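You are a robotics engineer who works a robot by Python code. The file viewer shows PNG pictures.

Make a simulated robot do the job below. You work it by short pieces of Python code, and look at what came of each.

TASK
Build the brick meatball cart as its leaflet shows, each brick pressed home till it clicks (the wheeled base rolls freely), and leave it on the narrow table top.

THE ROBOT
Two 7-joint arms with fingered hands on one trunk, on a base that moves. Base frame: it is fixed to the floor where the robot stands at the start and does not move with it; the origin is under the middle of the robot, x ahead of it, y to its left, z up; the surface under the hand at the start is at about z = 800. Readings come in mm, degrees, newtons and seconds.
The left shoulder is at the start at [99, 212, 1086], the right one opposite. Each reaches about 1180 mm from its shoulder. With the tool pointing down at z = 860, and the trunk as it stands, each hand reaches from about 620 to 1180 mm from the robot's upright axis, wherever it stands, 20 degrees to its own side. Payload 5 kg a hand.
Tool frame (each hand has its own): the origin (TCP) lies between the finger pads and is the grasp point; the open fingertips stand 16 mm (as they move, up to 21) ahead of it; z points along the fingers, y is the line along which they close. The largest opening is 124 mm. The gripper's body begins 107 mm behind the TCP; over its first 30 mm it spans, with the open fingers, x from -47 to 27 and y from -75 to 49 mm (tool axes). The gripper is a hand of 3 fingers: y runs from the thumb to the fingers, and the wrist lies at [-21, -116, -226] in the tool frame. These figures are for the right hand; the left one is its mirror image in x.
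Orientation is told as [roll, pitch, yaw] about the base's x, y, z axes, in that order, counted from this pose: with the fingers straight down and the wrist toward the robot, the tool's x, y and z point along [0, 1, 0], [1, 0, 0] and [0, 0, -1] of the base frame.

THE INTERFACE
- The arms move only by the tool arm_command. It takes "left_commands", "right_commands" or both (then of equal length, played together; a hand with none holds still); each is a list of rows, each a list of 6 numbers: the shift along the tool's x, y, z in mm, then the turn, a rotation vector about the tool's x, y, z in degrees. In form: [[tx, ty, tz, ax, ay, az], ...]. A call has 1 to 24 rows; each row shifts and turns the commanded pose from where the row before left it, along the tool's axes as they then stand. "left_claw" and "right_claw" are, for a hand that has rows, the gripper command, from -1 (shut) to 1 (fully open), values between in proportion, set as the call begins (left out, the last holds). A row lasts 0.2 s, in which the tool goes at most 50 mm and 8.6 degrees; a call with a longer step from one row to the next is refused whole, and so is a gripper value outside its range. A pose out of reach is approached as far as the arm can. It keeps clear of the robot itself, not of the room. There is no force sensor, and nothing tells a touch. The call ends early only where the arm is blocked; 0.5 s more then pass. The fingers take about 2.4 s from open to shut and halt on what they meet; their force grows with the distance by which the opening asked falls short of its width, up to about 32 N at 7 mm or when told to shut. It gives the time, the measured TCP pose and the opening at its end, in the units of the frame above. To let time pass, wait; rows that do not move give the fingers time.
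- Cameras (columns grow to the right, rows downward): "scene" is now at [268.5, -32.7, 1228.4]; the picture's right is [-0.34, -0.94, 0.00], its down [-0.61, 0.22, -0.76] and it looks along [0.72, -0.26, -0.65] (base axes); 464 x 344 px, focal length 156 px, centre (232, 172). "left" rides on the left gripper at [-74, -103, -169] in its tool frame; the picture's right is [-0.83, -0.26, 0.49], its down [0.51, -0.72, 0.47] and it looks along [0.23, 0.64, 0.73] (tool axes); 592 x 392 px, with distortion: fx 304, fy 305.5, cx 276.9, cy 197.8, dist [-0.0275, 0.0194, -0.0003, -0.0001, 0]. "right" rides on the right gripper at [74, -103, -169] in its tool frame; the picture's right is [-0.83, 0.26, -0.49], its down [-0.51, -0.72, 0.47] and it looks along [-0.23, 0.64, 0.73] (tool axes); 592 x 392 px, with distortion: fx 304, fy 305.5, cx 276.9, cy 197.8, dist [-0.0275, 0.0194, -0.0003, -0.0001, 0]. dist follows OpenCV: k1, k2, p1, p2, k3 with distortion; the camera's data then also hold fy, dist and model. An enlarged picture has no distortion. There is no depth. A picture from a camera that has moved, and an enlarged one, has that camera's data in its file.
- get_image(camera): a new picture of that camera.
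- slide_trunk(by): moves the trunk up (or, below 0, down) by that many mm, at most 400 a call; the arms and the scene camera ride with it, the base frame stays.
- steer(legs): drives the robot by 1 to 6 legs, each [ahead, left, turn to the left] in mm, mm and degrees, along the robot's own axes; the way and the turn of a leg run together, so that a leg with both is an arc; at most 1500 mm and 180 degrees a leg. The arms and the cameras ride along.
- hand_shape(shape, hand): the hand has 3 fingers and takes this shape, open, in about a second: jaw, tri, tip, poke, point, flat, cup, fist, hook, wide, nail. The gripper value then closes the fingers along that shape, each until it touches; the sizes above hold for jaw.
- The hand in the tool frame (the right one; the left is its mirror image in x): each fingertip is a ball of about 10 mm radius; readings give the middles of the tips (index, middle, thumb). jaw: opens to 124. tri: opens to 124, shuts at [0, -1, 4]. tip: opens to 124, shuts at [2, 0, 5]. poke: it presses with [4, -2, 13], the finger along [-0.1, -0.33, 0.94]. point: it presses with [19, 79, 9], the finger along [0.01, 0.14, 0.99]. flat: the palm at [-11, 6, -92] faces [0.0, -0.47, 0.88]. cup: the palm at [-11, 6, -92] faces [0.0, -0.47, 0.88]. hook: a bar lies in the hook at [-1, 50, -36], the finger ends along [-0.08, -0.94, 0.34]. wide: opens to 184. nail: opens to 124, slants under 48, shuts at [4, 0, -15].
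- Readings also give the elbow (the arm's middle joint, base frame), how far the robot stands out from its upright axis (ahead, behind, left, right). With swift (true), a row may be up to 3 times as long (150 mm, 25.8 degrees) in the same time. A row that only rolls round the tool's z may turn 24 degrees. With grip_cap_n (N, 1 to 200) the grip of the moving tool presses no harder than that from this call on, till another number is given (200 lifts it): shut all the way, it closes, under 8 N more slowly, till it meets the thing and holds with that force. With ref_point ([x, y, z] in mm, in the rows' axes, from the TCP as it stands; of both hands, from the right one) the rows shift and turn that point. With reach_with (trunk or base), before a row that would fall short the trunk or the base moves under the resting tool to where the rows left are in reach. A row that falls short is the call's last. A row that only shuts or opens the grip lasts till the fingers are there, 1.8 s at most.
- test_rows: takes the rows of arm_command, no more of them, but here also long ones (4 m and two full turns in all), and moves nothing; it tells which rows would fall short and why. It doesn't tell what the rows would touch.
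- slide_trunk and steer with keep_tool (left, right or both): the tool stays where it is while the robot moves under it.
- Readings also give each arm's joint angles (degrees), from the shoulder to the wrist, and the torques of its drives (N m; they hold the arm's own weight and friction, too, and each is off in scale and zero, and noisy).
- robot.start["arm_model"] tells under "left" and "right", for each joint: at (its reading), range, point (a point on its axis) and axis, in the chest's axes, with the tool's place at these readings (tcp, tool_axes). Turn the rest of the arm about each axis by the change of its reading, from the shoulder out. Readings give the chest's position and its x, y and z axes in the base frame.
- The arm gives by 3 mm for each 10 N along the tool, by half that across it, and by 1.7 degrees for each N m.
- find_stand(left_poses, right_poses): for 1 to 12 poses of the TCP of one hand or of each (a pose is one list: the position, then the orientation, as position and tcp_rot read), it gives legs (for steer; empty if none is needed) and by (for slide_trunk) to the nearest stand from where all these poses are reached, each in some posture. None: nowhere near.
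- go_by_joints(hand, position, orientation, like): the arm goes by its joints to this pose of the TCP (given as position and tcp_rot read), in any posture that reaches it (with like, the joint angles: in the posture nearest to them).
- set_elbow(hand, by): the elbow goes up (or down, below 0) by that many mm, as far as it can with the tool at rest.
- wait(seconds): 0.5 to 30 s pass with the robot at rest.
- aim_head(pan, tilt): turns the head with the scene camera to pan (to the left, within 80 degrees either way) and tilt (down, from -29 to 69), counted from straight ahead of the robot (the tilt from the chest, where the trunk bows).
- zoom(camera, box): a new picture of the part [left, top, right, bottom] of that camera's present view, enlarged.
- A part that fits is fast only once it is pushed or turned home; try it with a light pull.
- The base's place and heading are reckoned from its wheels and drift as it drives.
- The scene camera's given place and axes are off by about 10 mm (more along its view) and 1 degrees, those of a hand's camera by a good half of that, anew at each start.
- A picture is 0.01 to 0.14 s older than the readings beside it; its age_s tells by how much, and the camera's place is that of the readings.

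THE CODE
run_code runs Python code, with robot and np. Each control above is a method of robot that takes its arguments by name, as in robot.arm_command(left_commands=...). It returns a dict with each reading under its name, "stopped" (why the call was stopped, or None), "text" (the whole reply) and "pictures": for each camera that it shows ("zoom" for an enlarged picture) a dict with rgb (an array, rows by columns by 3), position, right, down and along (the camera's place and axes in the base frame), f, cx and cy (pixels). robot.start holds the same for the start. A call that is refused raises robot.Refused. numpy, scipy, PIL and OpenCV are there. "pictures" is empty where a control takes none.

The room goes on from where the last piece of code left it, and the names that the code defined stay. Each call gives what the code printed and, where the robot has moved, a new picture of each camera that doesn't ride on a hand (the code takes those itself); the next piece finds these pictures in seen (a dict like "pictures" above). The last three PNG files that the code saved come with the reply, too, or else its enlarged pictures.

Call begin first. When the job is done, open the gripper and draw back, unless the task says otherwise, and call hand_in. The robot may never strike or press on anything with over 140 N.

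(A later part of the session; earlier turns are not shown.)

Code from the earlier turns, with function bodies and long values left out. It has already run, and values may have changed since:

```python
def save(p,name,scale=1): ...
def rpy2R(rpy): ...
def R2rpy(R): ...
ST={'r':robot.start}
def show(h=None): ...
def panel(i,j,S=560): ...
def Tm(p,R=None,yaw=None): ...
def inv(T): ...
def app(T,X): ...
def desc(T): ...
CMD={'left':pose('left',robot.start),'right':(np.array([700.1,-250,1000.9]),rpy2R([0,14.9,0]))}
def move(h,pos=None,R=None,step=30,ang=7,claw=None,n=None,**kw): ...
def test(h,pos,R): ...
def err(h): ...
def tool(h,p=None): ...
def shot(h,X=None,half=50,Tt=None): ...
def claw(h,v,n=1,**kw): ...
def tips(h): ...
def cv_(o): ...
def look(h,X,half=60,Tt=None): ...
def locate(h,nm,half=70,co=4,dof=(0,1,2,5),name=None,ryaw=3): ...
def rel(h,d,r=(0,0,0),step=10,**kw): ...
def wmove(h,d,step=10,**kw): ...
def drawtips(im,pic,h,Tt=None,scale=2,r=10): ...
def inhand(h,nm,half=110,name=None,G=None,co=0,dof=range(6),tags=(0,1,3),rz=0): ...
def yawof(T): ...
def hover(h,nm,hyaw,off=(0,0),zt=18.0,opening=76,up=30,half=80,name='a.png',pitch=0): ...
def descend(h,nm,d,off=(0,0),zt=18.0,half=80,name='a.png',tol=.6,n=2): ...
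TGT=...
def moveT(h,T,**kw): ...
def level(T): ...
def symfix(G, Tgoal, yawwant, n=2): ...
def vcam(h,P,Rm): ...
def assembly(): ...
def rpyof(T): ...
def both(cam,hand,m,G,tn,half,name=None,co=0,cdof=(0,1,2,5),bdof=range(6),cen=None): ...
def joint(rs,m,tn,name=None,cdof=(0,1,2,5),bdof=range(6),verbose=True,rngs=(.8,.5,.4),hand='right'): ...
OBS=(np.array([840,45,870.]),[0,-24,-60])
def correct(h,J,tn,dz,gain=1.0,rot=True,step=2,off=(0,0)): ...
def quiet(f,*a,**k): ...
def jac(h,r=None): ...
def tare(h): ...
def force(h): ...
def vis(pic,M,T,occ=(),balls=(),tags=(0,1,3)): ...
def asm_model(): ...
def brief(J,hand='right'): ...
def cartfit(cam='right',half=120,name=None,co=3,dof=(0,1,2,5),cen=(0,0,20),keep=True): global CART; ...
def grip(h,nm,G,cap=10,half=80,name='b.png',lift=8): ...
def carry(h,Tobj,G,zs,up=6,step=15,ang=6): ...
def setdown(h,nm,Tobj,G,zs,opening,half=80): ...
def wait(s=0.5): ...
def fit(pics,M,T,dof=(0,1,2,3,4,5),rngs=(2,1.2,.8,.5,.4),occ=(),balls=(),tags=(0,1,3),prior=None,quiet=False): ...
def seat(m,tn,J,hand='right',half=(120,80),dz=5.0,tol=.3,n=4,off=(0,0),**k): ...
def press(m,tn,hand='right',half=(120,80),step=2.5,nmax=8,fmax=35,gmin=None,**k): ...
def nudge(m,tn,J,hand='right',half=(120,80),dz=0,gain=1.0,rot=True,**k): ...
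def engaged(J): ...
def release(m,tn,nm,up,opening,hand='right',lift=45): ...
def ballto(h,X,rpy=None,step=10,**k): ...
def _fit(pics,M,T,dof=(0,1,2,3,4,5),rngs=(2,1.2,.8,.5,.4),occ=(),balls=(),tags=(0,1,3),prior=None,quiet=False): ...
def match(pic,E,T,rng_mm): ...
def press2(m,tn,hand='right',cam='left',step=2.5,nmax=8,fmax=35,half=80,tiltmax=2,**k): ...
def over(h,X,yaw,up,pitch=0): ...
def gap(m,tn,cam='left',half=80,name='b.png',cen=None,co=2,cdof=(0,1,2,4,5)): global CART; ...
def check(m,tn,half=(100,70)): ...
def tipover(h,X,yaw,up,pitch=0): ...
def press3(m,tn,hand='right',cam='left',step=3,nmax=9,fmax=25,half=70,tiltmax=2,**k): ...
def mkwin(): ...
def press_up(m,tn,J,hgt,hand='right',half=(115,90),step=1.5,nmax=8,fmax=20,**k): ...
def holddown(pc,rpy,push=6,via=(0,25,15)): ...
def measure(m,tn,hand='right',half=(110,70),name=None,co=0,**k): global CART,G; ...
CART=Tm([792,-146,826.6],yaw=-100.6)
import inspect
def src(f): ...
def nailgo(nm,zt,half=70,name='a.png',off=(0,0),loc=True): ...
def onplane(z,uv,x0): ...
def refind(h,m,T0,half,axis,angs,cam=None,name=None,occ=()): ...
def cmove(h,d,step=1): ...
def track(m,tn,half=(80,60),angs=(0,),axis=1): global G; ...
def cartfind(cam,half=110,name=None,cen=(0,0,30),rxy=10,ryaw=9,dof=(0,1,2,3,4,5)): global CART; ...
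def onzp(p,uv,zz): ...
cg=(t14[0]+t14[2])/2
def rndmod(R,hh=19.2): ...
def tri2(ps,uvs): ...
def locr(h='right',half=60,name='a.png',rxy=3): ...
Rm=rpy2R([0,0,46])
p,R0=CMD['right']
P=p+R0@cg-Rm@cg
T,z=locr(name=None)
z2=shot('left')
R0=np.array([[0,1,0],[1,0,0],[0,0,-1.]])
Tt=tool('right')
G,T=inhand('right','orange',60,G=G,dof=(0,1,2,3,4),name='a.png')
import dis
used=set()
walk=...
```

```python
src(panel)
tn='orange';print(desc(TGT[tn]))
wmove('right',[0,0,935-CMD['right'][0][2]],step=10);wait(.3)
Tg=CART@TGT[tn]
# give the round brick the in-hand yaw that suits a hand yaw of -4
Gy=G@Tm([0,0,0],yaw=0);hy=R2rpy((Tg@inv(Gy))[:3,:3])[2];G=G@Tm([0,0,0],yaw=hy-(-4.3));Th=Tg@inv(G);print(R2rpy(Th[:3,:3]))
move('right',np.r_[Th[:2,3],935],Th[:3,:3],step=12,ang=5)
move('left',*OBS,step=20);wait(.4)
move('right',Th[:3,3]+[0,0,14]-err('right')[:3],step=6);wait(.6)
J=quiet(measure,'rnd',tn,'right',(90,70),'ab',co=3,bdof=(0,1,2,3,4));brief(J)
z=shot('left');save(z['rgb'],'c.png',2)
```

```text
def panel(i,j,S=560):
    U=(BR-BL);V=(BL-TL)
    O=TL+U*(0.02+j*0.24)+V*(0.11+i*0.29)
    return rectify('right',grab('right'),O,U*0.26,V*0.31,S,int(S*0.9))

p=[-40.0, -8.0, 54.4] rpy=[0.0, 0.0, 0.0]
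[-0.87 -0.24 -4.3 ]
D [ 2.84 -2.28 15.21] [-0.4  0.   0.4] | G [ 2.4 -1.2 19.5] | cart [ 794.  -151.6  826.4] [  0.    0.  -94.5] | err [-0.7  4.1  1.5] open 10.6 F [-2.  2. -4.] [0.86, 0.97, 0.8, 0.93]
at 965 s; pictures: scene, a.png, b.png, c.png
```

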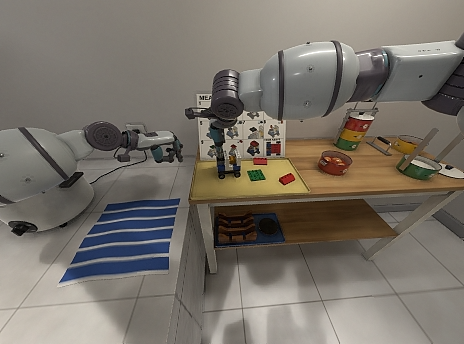

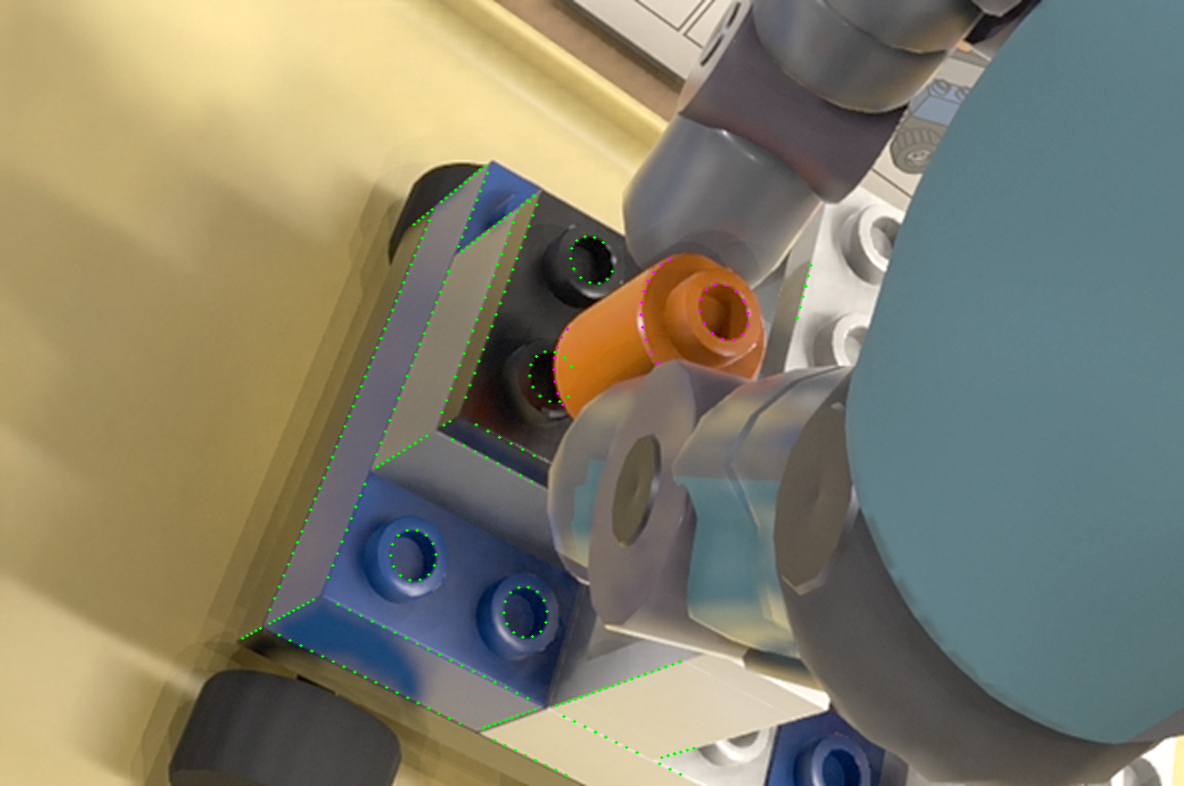

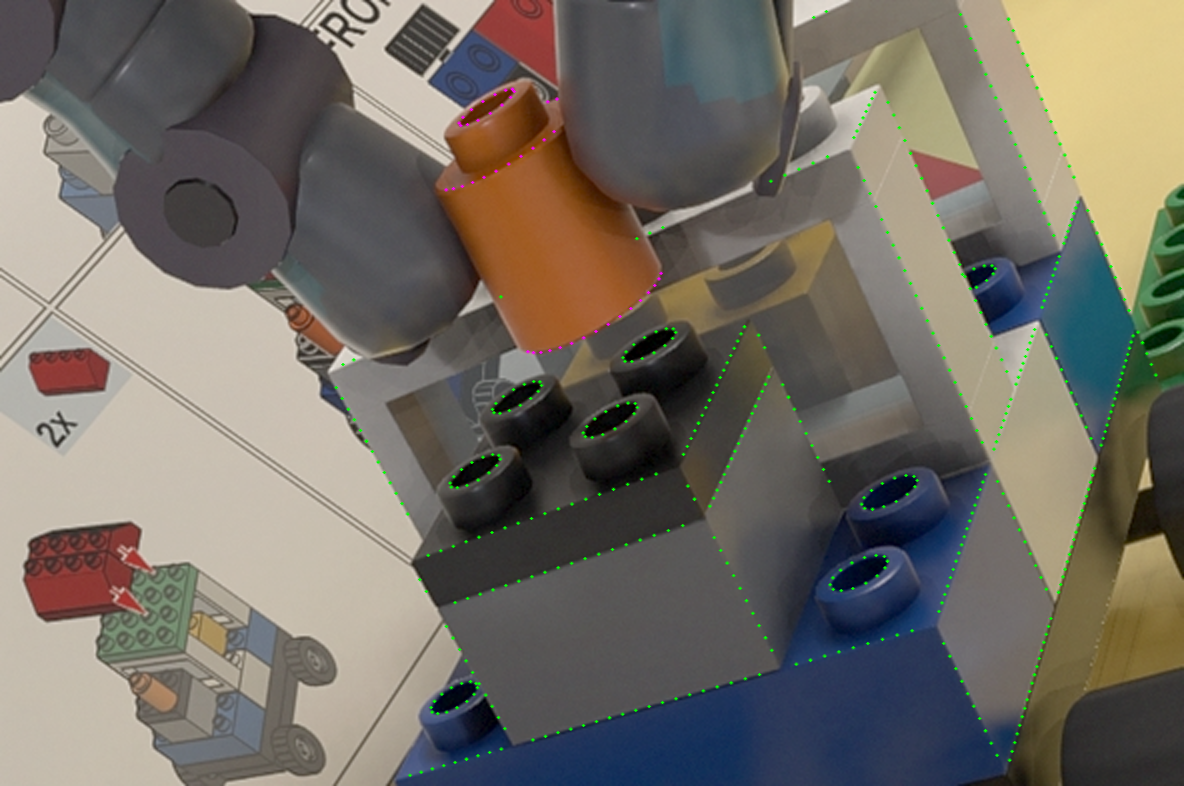

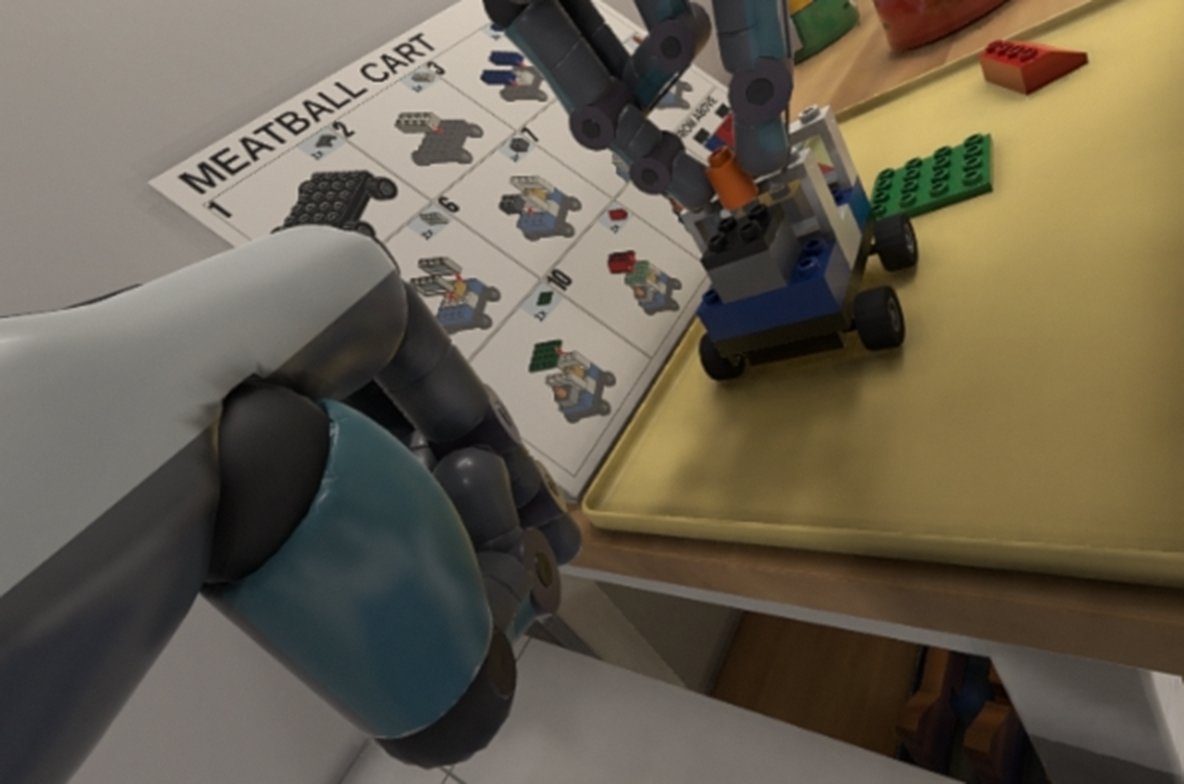

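```python
KW=dict(bdof=(0,1,2,3,4))
for dz in (7,5.3,5.3):
    correct('right',J,tn,dz,step=1.5,rot=False,gain=.9);J=quiet(measure,'rnd',tn,'right',(90,65),'ab',co=2,**KW);brief(J)
    if dz<6 and np.abs(J['D'][:2,3]).max()<.3: break
```

```text
D [ 0.72 -0.92  7.6 ] [-0.1  0.2  0.5] | G [ 2.4 -1.1 19.5] | cart [ 793.5 -151.5  826.3] [  0.    0.  -94.5] | err [-3.1  4.1  1.3] open 10.6 F [-2.  2. -1.] [0.88, 0.94, 0.8, 0.93]
D [0.75 1.94 4.93] [-1.4  0.1  0.5] | G [ 2.7 -0.3 20.2] | cart [ 793.8 -152.   826.7] [  0.    0.  -94.5] | err [-0.4  1.6  1.9] open 7.8 F [-4.  2. -2.] [0.86, 0.81, 0.78, 0.96]
D [ 0.51 -0.6   6.07] [-1.7  0.1  0.5] | G [ 2.5 -0.4 20. ] | cart [ 793.6 -152.   826.7] [  0.    0.  -94.6] | err [-1.6  1.   2.9] open 8.4 F [-3.  3. -1.] [0.88, 0.97, 0.79, 0.98]
at 970 s; pictures: scene, a.png, b.png
```

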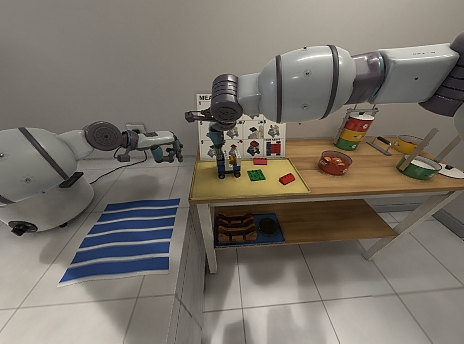

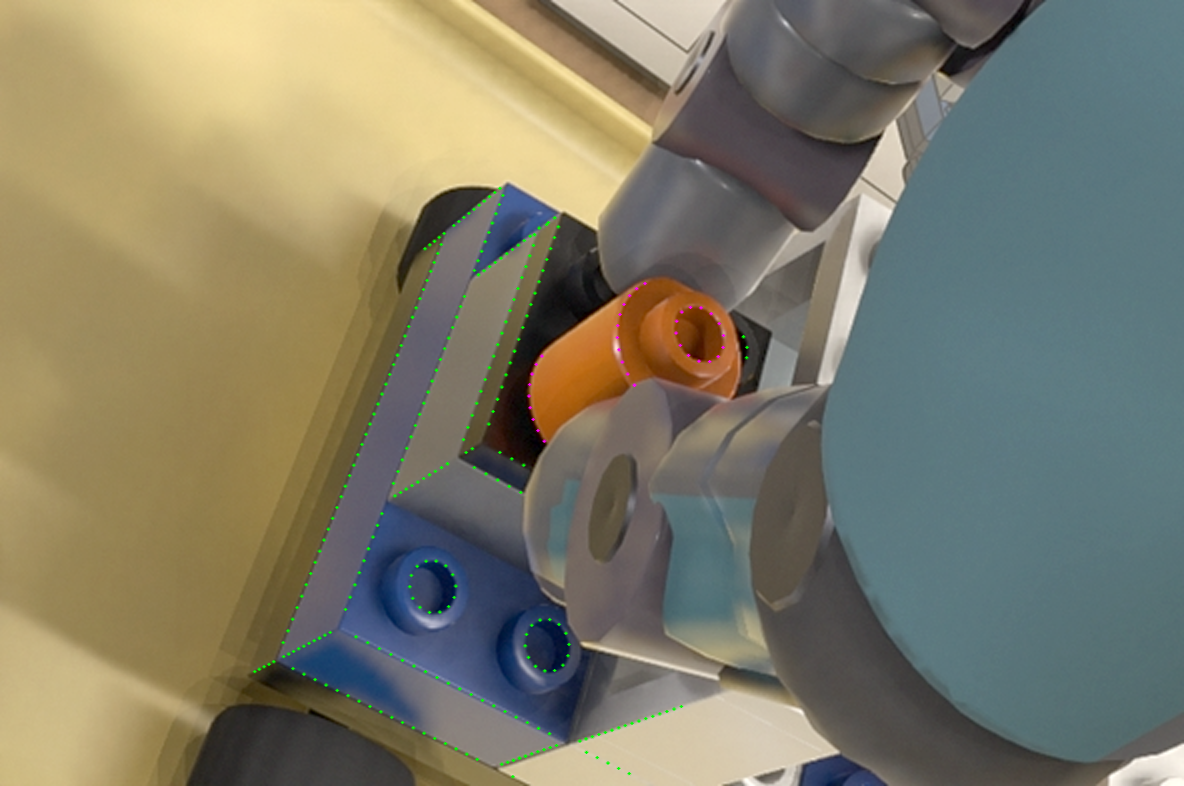

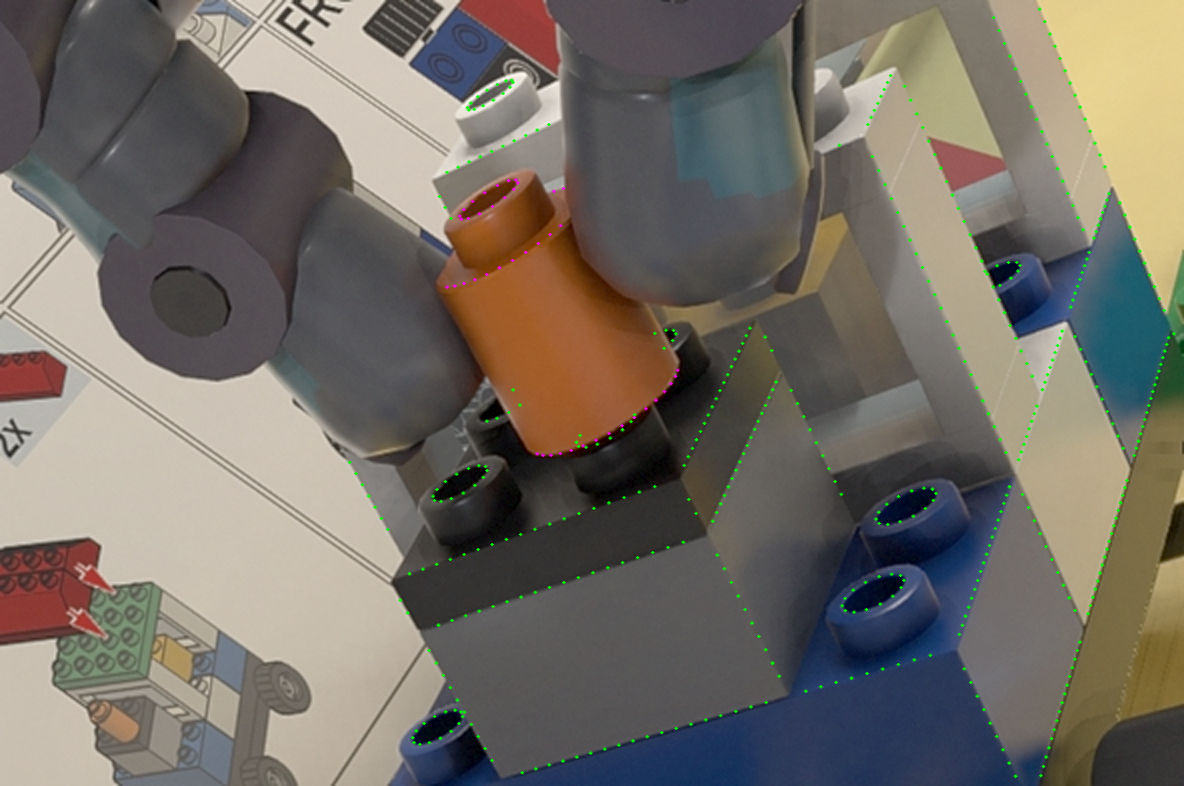

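```python
correct('right',J,tn,5.2,step=1,rot=True,gain=.7);J=quiet(measure,'rnd',tn,'right',(90,65),'ab',co=2,**KW);brief(J);tare('right')
for i in range(4):
    off=np.abs(J['D'][:2,3]).max()
    J=nudge('rnd',tn,J,half=(90,65),dz=-.9 if (off<.7 or J['D'][2,3]>5.2) else 0,gain=.7,rot=False,co=2,**KW)
    if engaged(J) or force('right')[2]>3: break
```

```text
D [-0.23  0.31  5.13] [-0.7 -0.1  0.2] | G [ 2.5 -0.6 19.8] | cart [ 793.9 -151.7  826.5] [  0.    0.  -94.5] | err [-0.2  3.3  1.9] open 8.7 F [-4.  2. -1.] [0.87, 0.91, 0.79, 0.98]
D [0.79 0.1  5.16] [-0.7 -0.   0.2] | G [ 2.5 -0.6 19.9] | cart [ 793.9 -151.9  826.2] [  0.    0.  -94.5] | err [-0.2  1.4  3.5] open 8.7 F [ 2.  0. -2.] [0.85, 0.94, 0.77, 0.98]
D [-0.4  -0.7   4.17] [-0.7 -0.1  0.2] | G [ 2.4 -0.6 19.9] | cart [ 793.9 -151.8  826.4] [  0.    0.  -94.5] | err [-1.4  2.3  2.3] open 8.7 F [ 2. -0. -2.] [0.89, 0.94, 0.79, 0.98]
D [-0.33 -0.67  4.18] [-0.7 -0.2  0.2] | G [ 2.4 -0.6 19.9] | cart [ 793.9 -151.9  826.4] [  0.    0.  -94.5] | err [-1.9  2.5  3.2] open 8.7 F [ 3. -0. -3.] [0.88, 0.94, 0.78, 0.98]
D [-0.22 -0.12  3.5 ] [-1.5  0.1  0.2] | G [ 2.5 -0.8 19.8] | cart [ 794.  -151.9  826.2] [  0.    0.  -94.5] | err [-0.7  2.1  2.2] open 8.8 F [ 1. -0. -1.] [0.9, 0.96, 0.8, 0.98]
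at 975 s; pictures: scene, a.png, b.png
```

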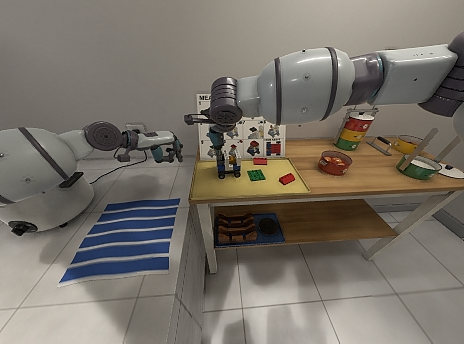

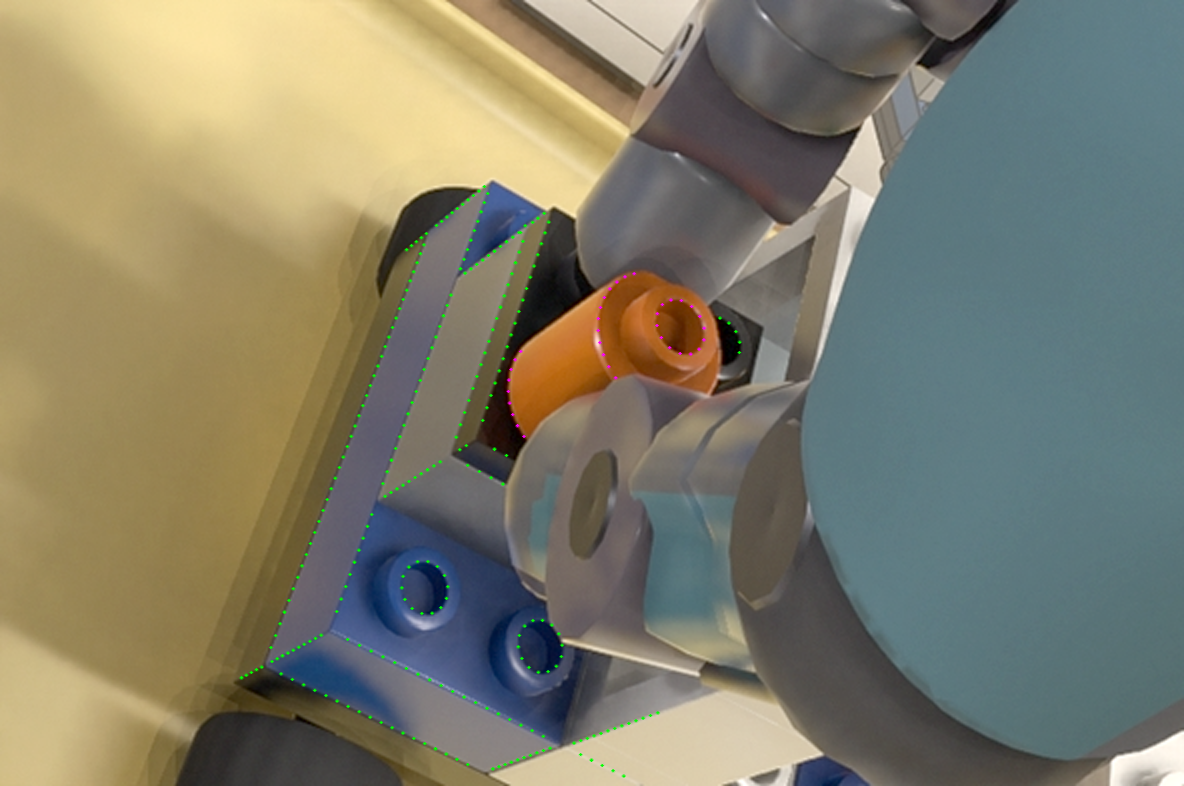

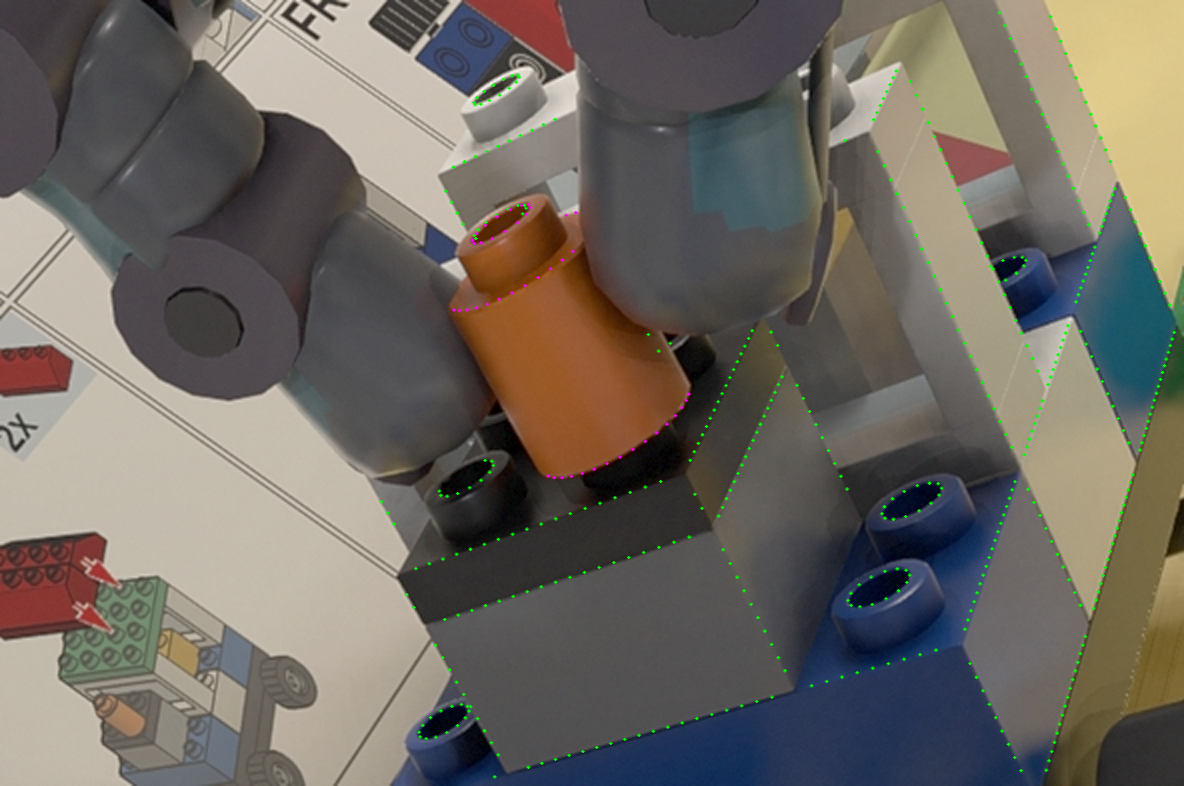

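```python
for i in range(6):
    lean=rpyof(J['D']);d=np.array([-np.radians(lean[1])*17*.7,np.radians(lean[0])*17*.7,-1.3])
    cmove('right',d);J=quiet(measure,'rnd',tn,'right',(90,65),'ab',co=2,cdof=(0,1,2,4,5),**KW);brief(J)
    if J['D'][2,3]<.4 or abs(rpyof(J['Tc'])[1])>1.5 or np.abs(rpyof(J['D'])[:2]).max()>5 or min(J['q'])<.4: break
```

```text
D [-0.22 -0.12  3.05] [-2.6  0.2  0.3] | G [ 2.8 -1.  19.2] | cart [ 793.8 -153.   826.9] [  0.   -0.1 -94.6] | err [-0.8  0.7  3.6] open 10.4 F [ 3. -1.  1.] [0.85, 0.92, 0.76, 0.96]
D [-0.14 -0.18  2.72] [-1.3 -0.7  0.3] | G [ 2.6 -0.5 19. ] | cart [ 794.  -152.5  826.9] [  0.   -0.1 -94.5] | err [-0.9  1.7  5.5] open 10.4 F [ 4. -0.  2.] [0.83, 0.88, 0.8, 0.96]
D [-0.1  -0.17  2.  ] [-0.1 -0.9  0.1] | G [ 2.3 -0.  19. ] | cart [ 794.1 -152.8  827.3] [  0.   -0.7 -94.3] | err [-1.1  2.   5.7] open 10.6 F [ 5. -0.  3.] [0.58, 0.97, 0.79, 1.0]
D [ 1.41  0.44 -0.62] [-0.6 -2.5 -1.5] | G [ 1.3 -0.3 19.6] | cart [ 792.5 -153.3  828.6] [  0.   -2.1 -92.6] | err [-2.7  1.8  5.1] open 10.3 F [ 3. -0.  1.] [0.29, 0.83, 0.3, 0.96]
at 980 s; pictures: scene, a.png, b.png
```

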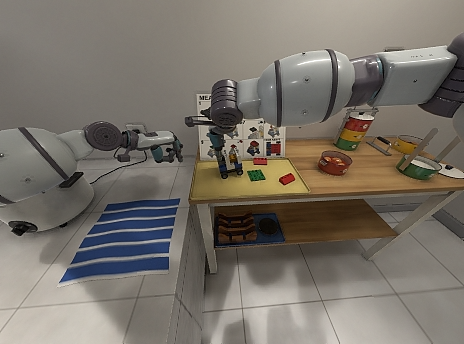

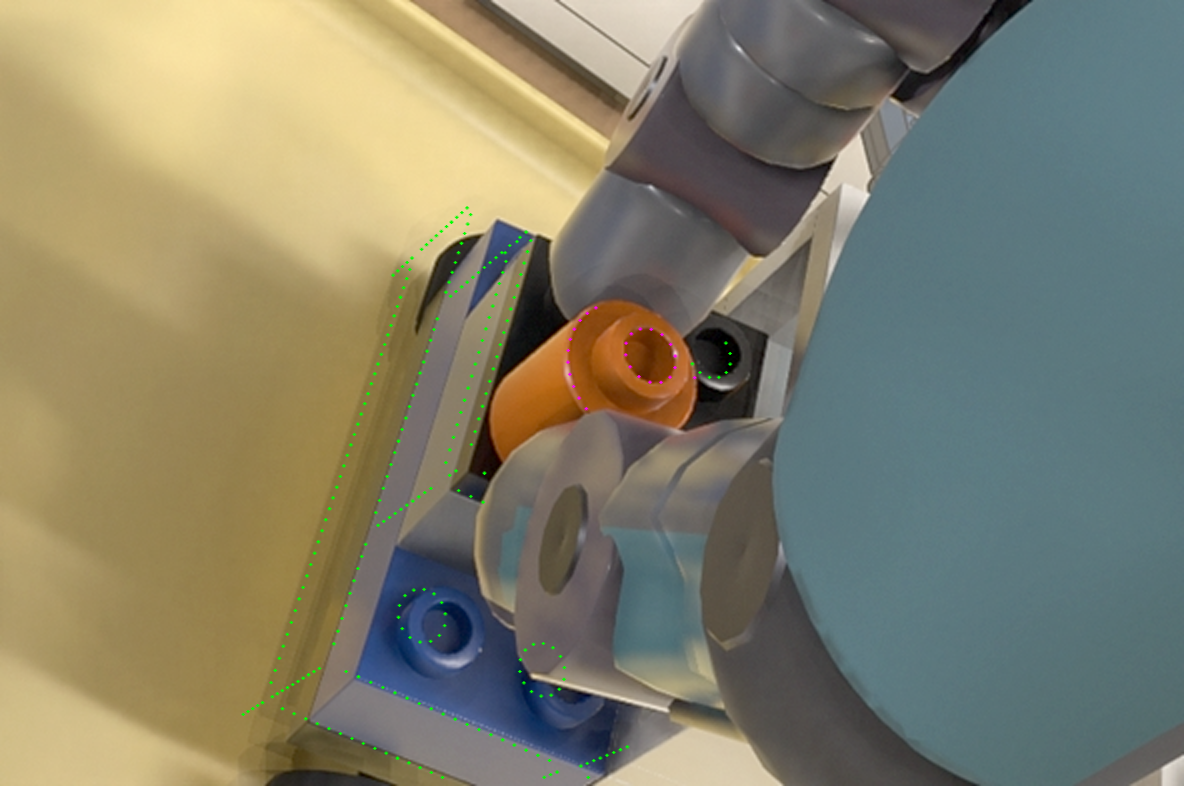

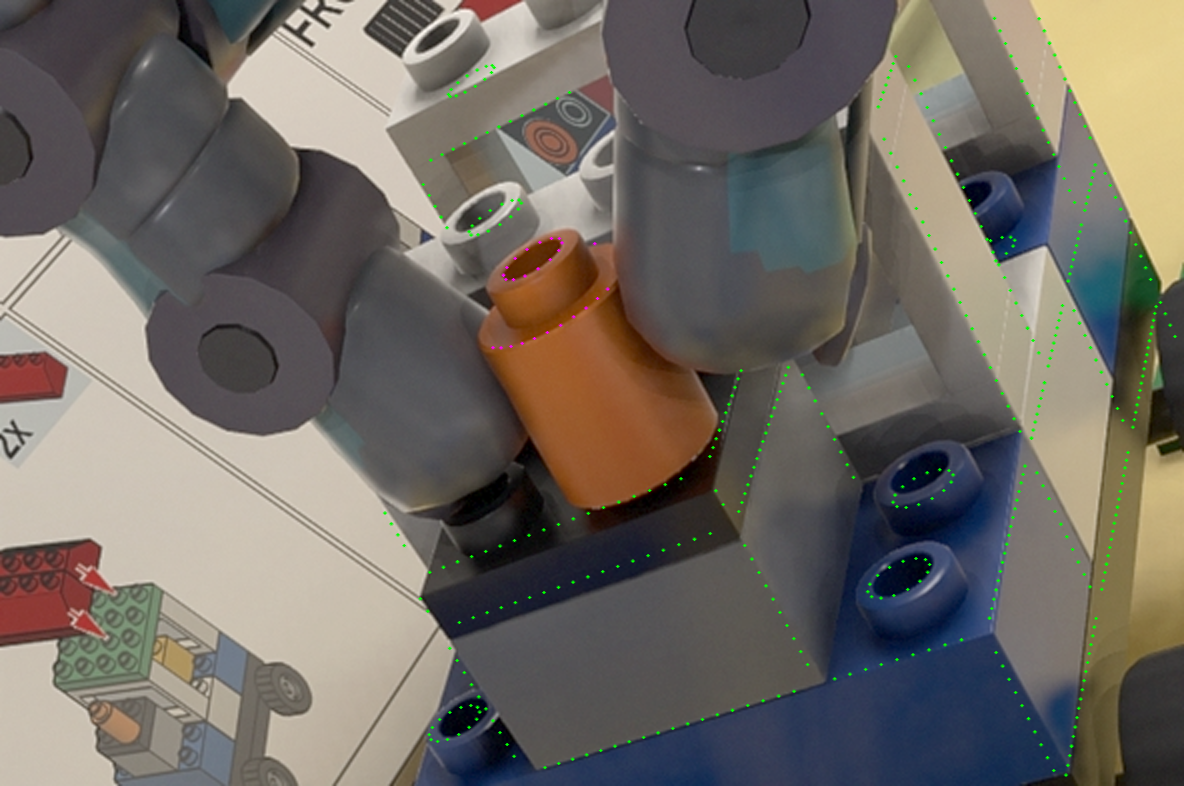

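```python
CART=Tm([794,-152.5,826.7],yaw=-94.5)
wmove('right',[0,0,4],step=.8);wait(1.0);print(force('right'))
T=cartfind('left',90,'b.png',rxy=8,ryaw=4)
```

```text
[ 2.97  0.18 -2.16]
fit p=[793.67, -151.89, 826.59] rpy=[0.11, 0.06, -92.55] N 566 inl 0.83 med 0.073
at 982 s; pictures: scene, b.png
```

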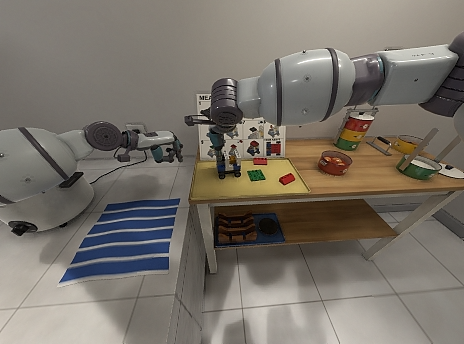

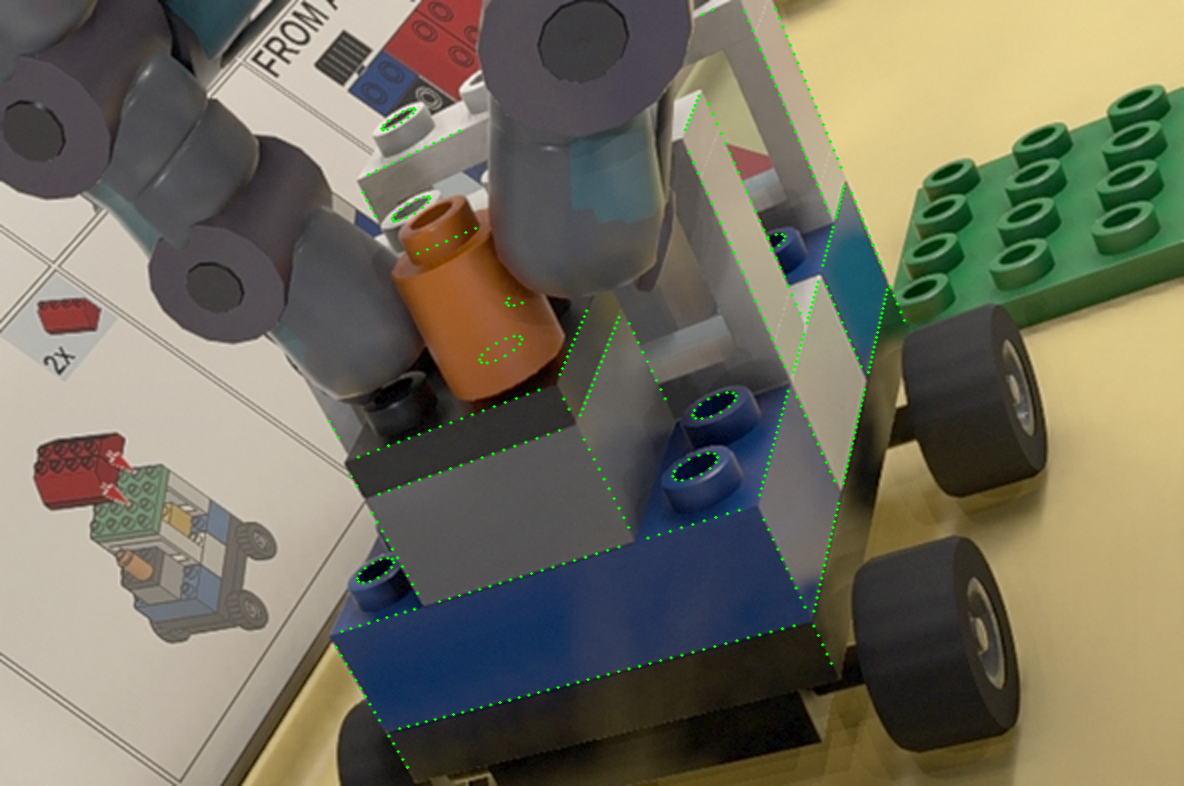

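```python
claw('right',cv_(17));claw('right',cv_(28));wmove('right',[0,0,45],step=6);wait(.5)
T=cartfind('left',90,None,rxy=3,ryaw=1.5)
g=gap('rnd',tn,'left',60,'a.png');print(g['dz'],g['D'],g['tilt'],g['inl'])
X=app(CART,[38.5,0,71.3]);move('right',np.r_[X[:2],950],[0,0,yawof(CART)+90],step=12);claw('right',-1,grip_cap_n=15);wait(.5)
tipover('right',X,yawof(CART)+90,4)
for i in range(6):
    wmove('right',[0,0,-1.2],step=1.2);wait(.5);f=force('right');tz=app(inv(CART)@tool('right'),tips('right'))[[0,2]];print(f.round(1),tz.round(1).tolist())
    if f[2]>1.8 and tz[:,2].min()<82.5: break
T=cartfind('left',100,'b.png',rxy=3,ryaw=1.5,cen=(0,0,50))
```

```text
fit p=[793.69, -152.2, 826.58] rpy=[0.09, 0.05, -92.56] N 748 inl 0.77 med 0.084
1.5374237393824615 [-0.02 -0.16  1.57] [-0.25 -0.12] (0.84, 0.84, 0.88)
[-0.5 -0.7  1.7] [[36.2, 6.8, 83.3], [41.1, -7.4, 85.4]]
[ 1.   0.1 -2. ] [[35.7, 7.9, 82.2], [40.6, -6.3, 84.3]]
[ 0.6 -0.7  2.3] [[35.7, 7.8, 81.8], [40.6, -6.4, 83.9]]
fit p=[793.57, -152.1, 826.69] rpy=[0.13, -0.04, -92.55] N 746 inl 0.71 med 0.090
at 998 s; pictures: scene, a.png, b.png
```

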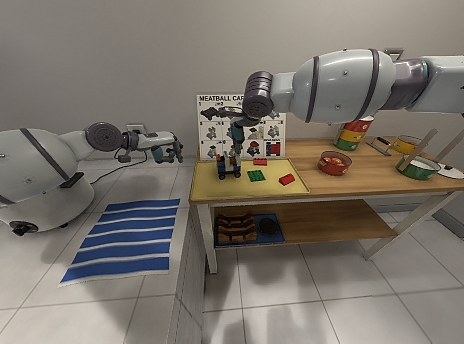

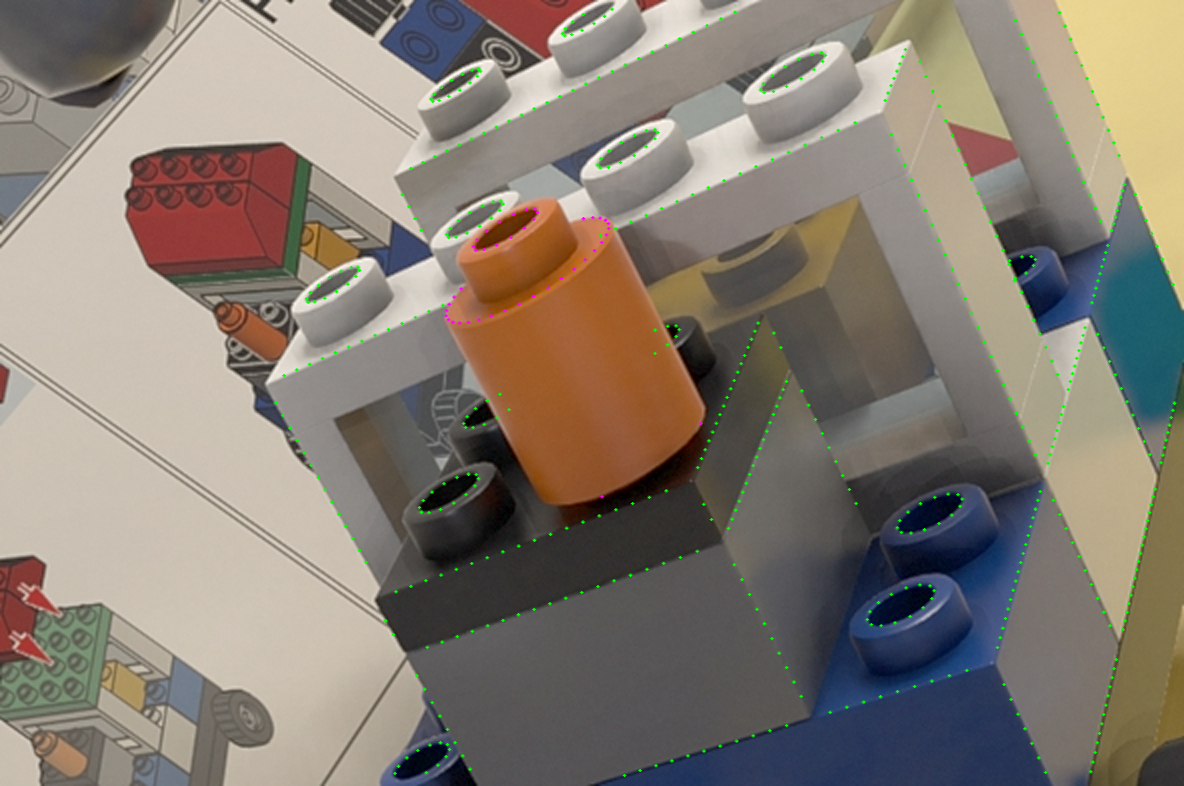

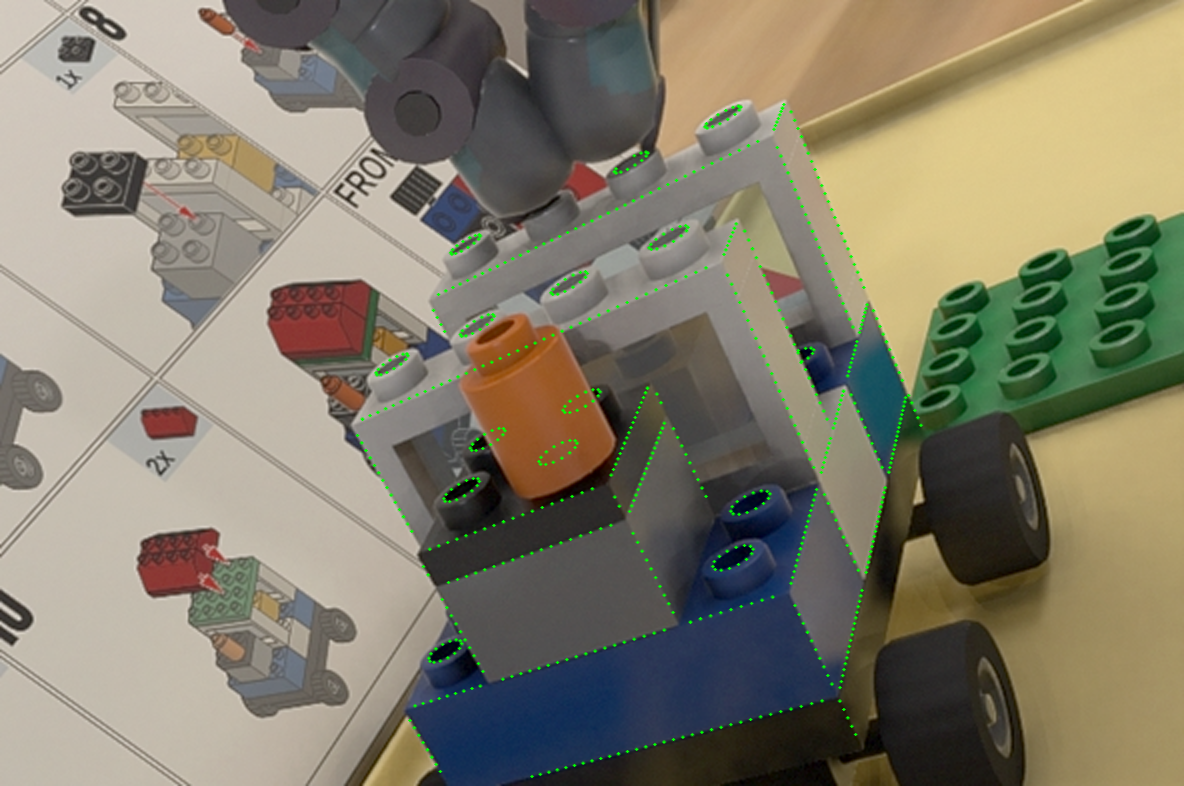

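```python
wmove('right',[0,-.7,-.8],step=1);wait(.4)
holddown([-40,-8,89.5],[0,-33,-60],push=1,via=(0,25,25))
for i in range(4):
    wmove('left',[0,0,-2],step=1.5);wait(.5)
    g=gap('rnd',tn,'left',70,'b.png',cen=(-34,-12,55));fl=force('left')
    print('gap %.2f'%g['dz'],g['D'],g['tilt'],g['inl'],desc(g['T']),'FL',fl.round(1),'FR',force('right').round(1),app(inv(CART)@tool('left'),tips('left')[0]).round(1))
    if fl[2]>9 or abs(rpyof(g['T'])[1])>1.5 or g['inl'][0]<.5: break
```

```text
ball err [ 0.34 -0.07  3.47]
[-40.39  -8.51  88.46] F [-0.19  0.53  0.35]
gap 0.79 [-0.11 -0.01  0.85] [-0.26 -0.71] (0.85, 0.43, 0.52) p=[793.87, -152.97, 826.57] rpy=[0.0, -0.08, -92.5] FL [-0.1  0.7  1.7] FR [ 0.8 -0.4  4.2] [-41.7  -6.6  86.3]
gap 0.75 [0.01 0.27 0.86] [-0.33 -0.64] (0.88, 0.35, 0.58) p=[793.47, -152.96, 826.13] rpy=[-0.0, -0.02, -92.47] FL [-0.1  1.2  3.3] FR [0.4 0.5 3.7] [-43.3  -7.9  85.6]
gap 0.13 [-0.22 -0.49  0.35] [-0.44 -0.15] (0.86, 0.92, 0.9) p=[793.87, -153.05, 827.16] rpy=[-0.0, 0.03, -92.5] FL [-1.7  1.3  5.8] FR [ 2.3 -0.3  2.4] [-41.1  -7.2  85.8]
gap 0.08 [ 0.39 -0.16  0.03] [-0.49 -0.7 ] (0.87, 0.83, 0.92) p=[793.82, -153.05, 827.21] rpy=[-0.0, 0.05, -92.51] FL [-1.6  1.2  7.9] FR [ 0.8 -0.6  3.3] [-41.   -7.2  85.6]
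at 1013 s; pictures: scene, b.png
```

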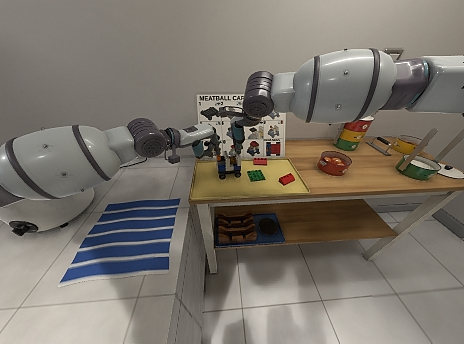

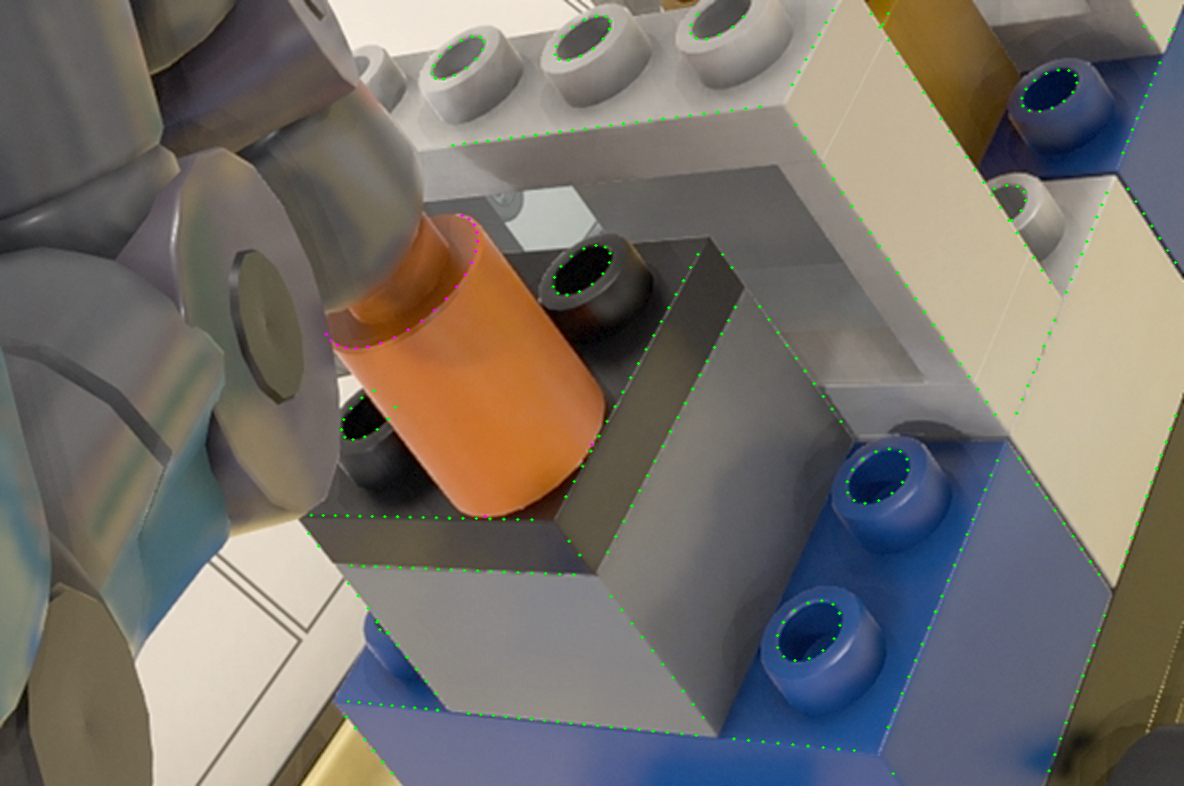

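```python
wmove('left',[0,0,-2],step=1.5);wait(.5);print(force('left'),force('right'))
wmove('left',[0,0,7],step=1.5);wait(.4);print(force('left'),force('right'))
wmove('right',[0,0,3],step=1);wait(.3);wmove('left',[0,0,6],step=1.5);wmove('right',[0,0,25],step=5);wmove('left',[0,15,20],step=6);move('left',*OBS,step=15)
move('right',[790,-135,965],step=12);claw('right',cv_(50));wait(.6)
T=cartfind('left',100,None,rxy=8,ryaw=5)
check('rnd',tn)
```

```text
[-1.43  1.67  9.88] [-0.46  0.1   3.69]
[0.07 0.02 1.58] [-0.34  0.18  4.59]
fit p=[794.33, -153.2, 827.51] rpy=[0.15, 0.05, -92.53] N 770 inl 0.74 med 0.083
right gap 0.89 [-0.36 -0.16  2.02] [1.34 0.1 ] (0.82, 0.52, 0.59) p=[793.79, -152.73, 826.82] rpy=[0.0, -0.07, -92.55]
left gap 0.08 [ 0.27  0.17 -0.09] [-0.22  0.54] (0.82, 0.77, 0.78) p=[794.26, -153.19, 827.59] rpy=[-0.0, 0.03, -92.54]
at 1029 s; pictures: scene, a.png, b.png
```

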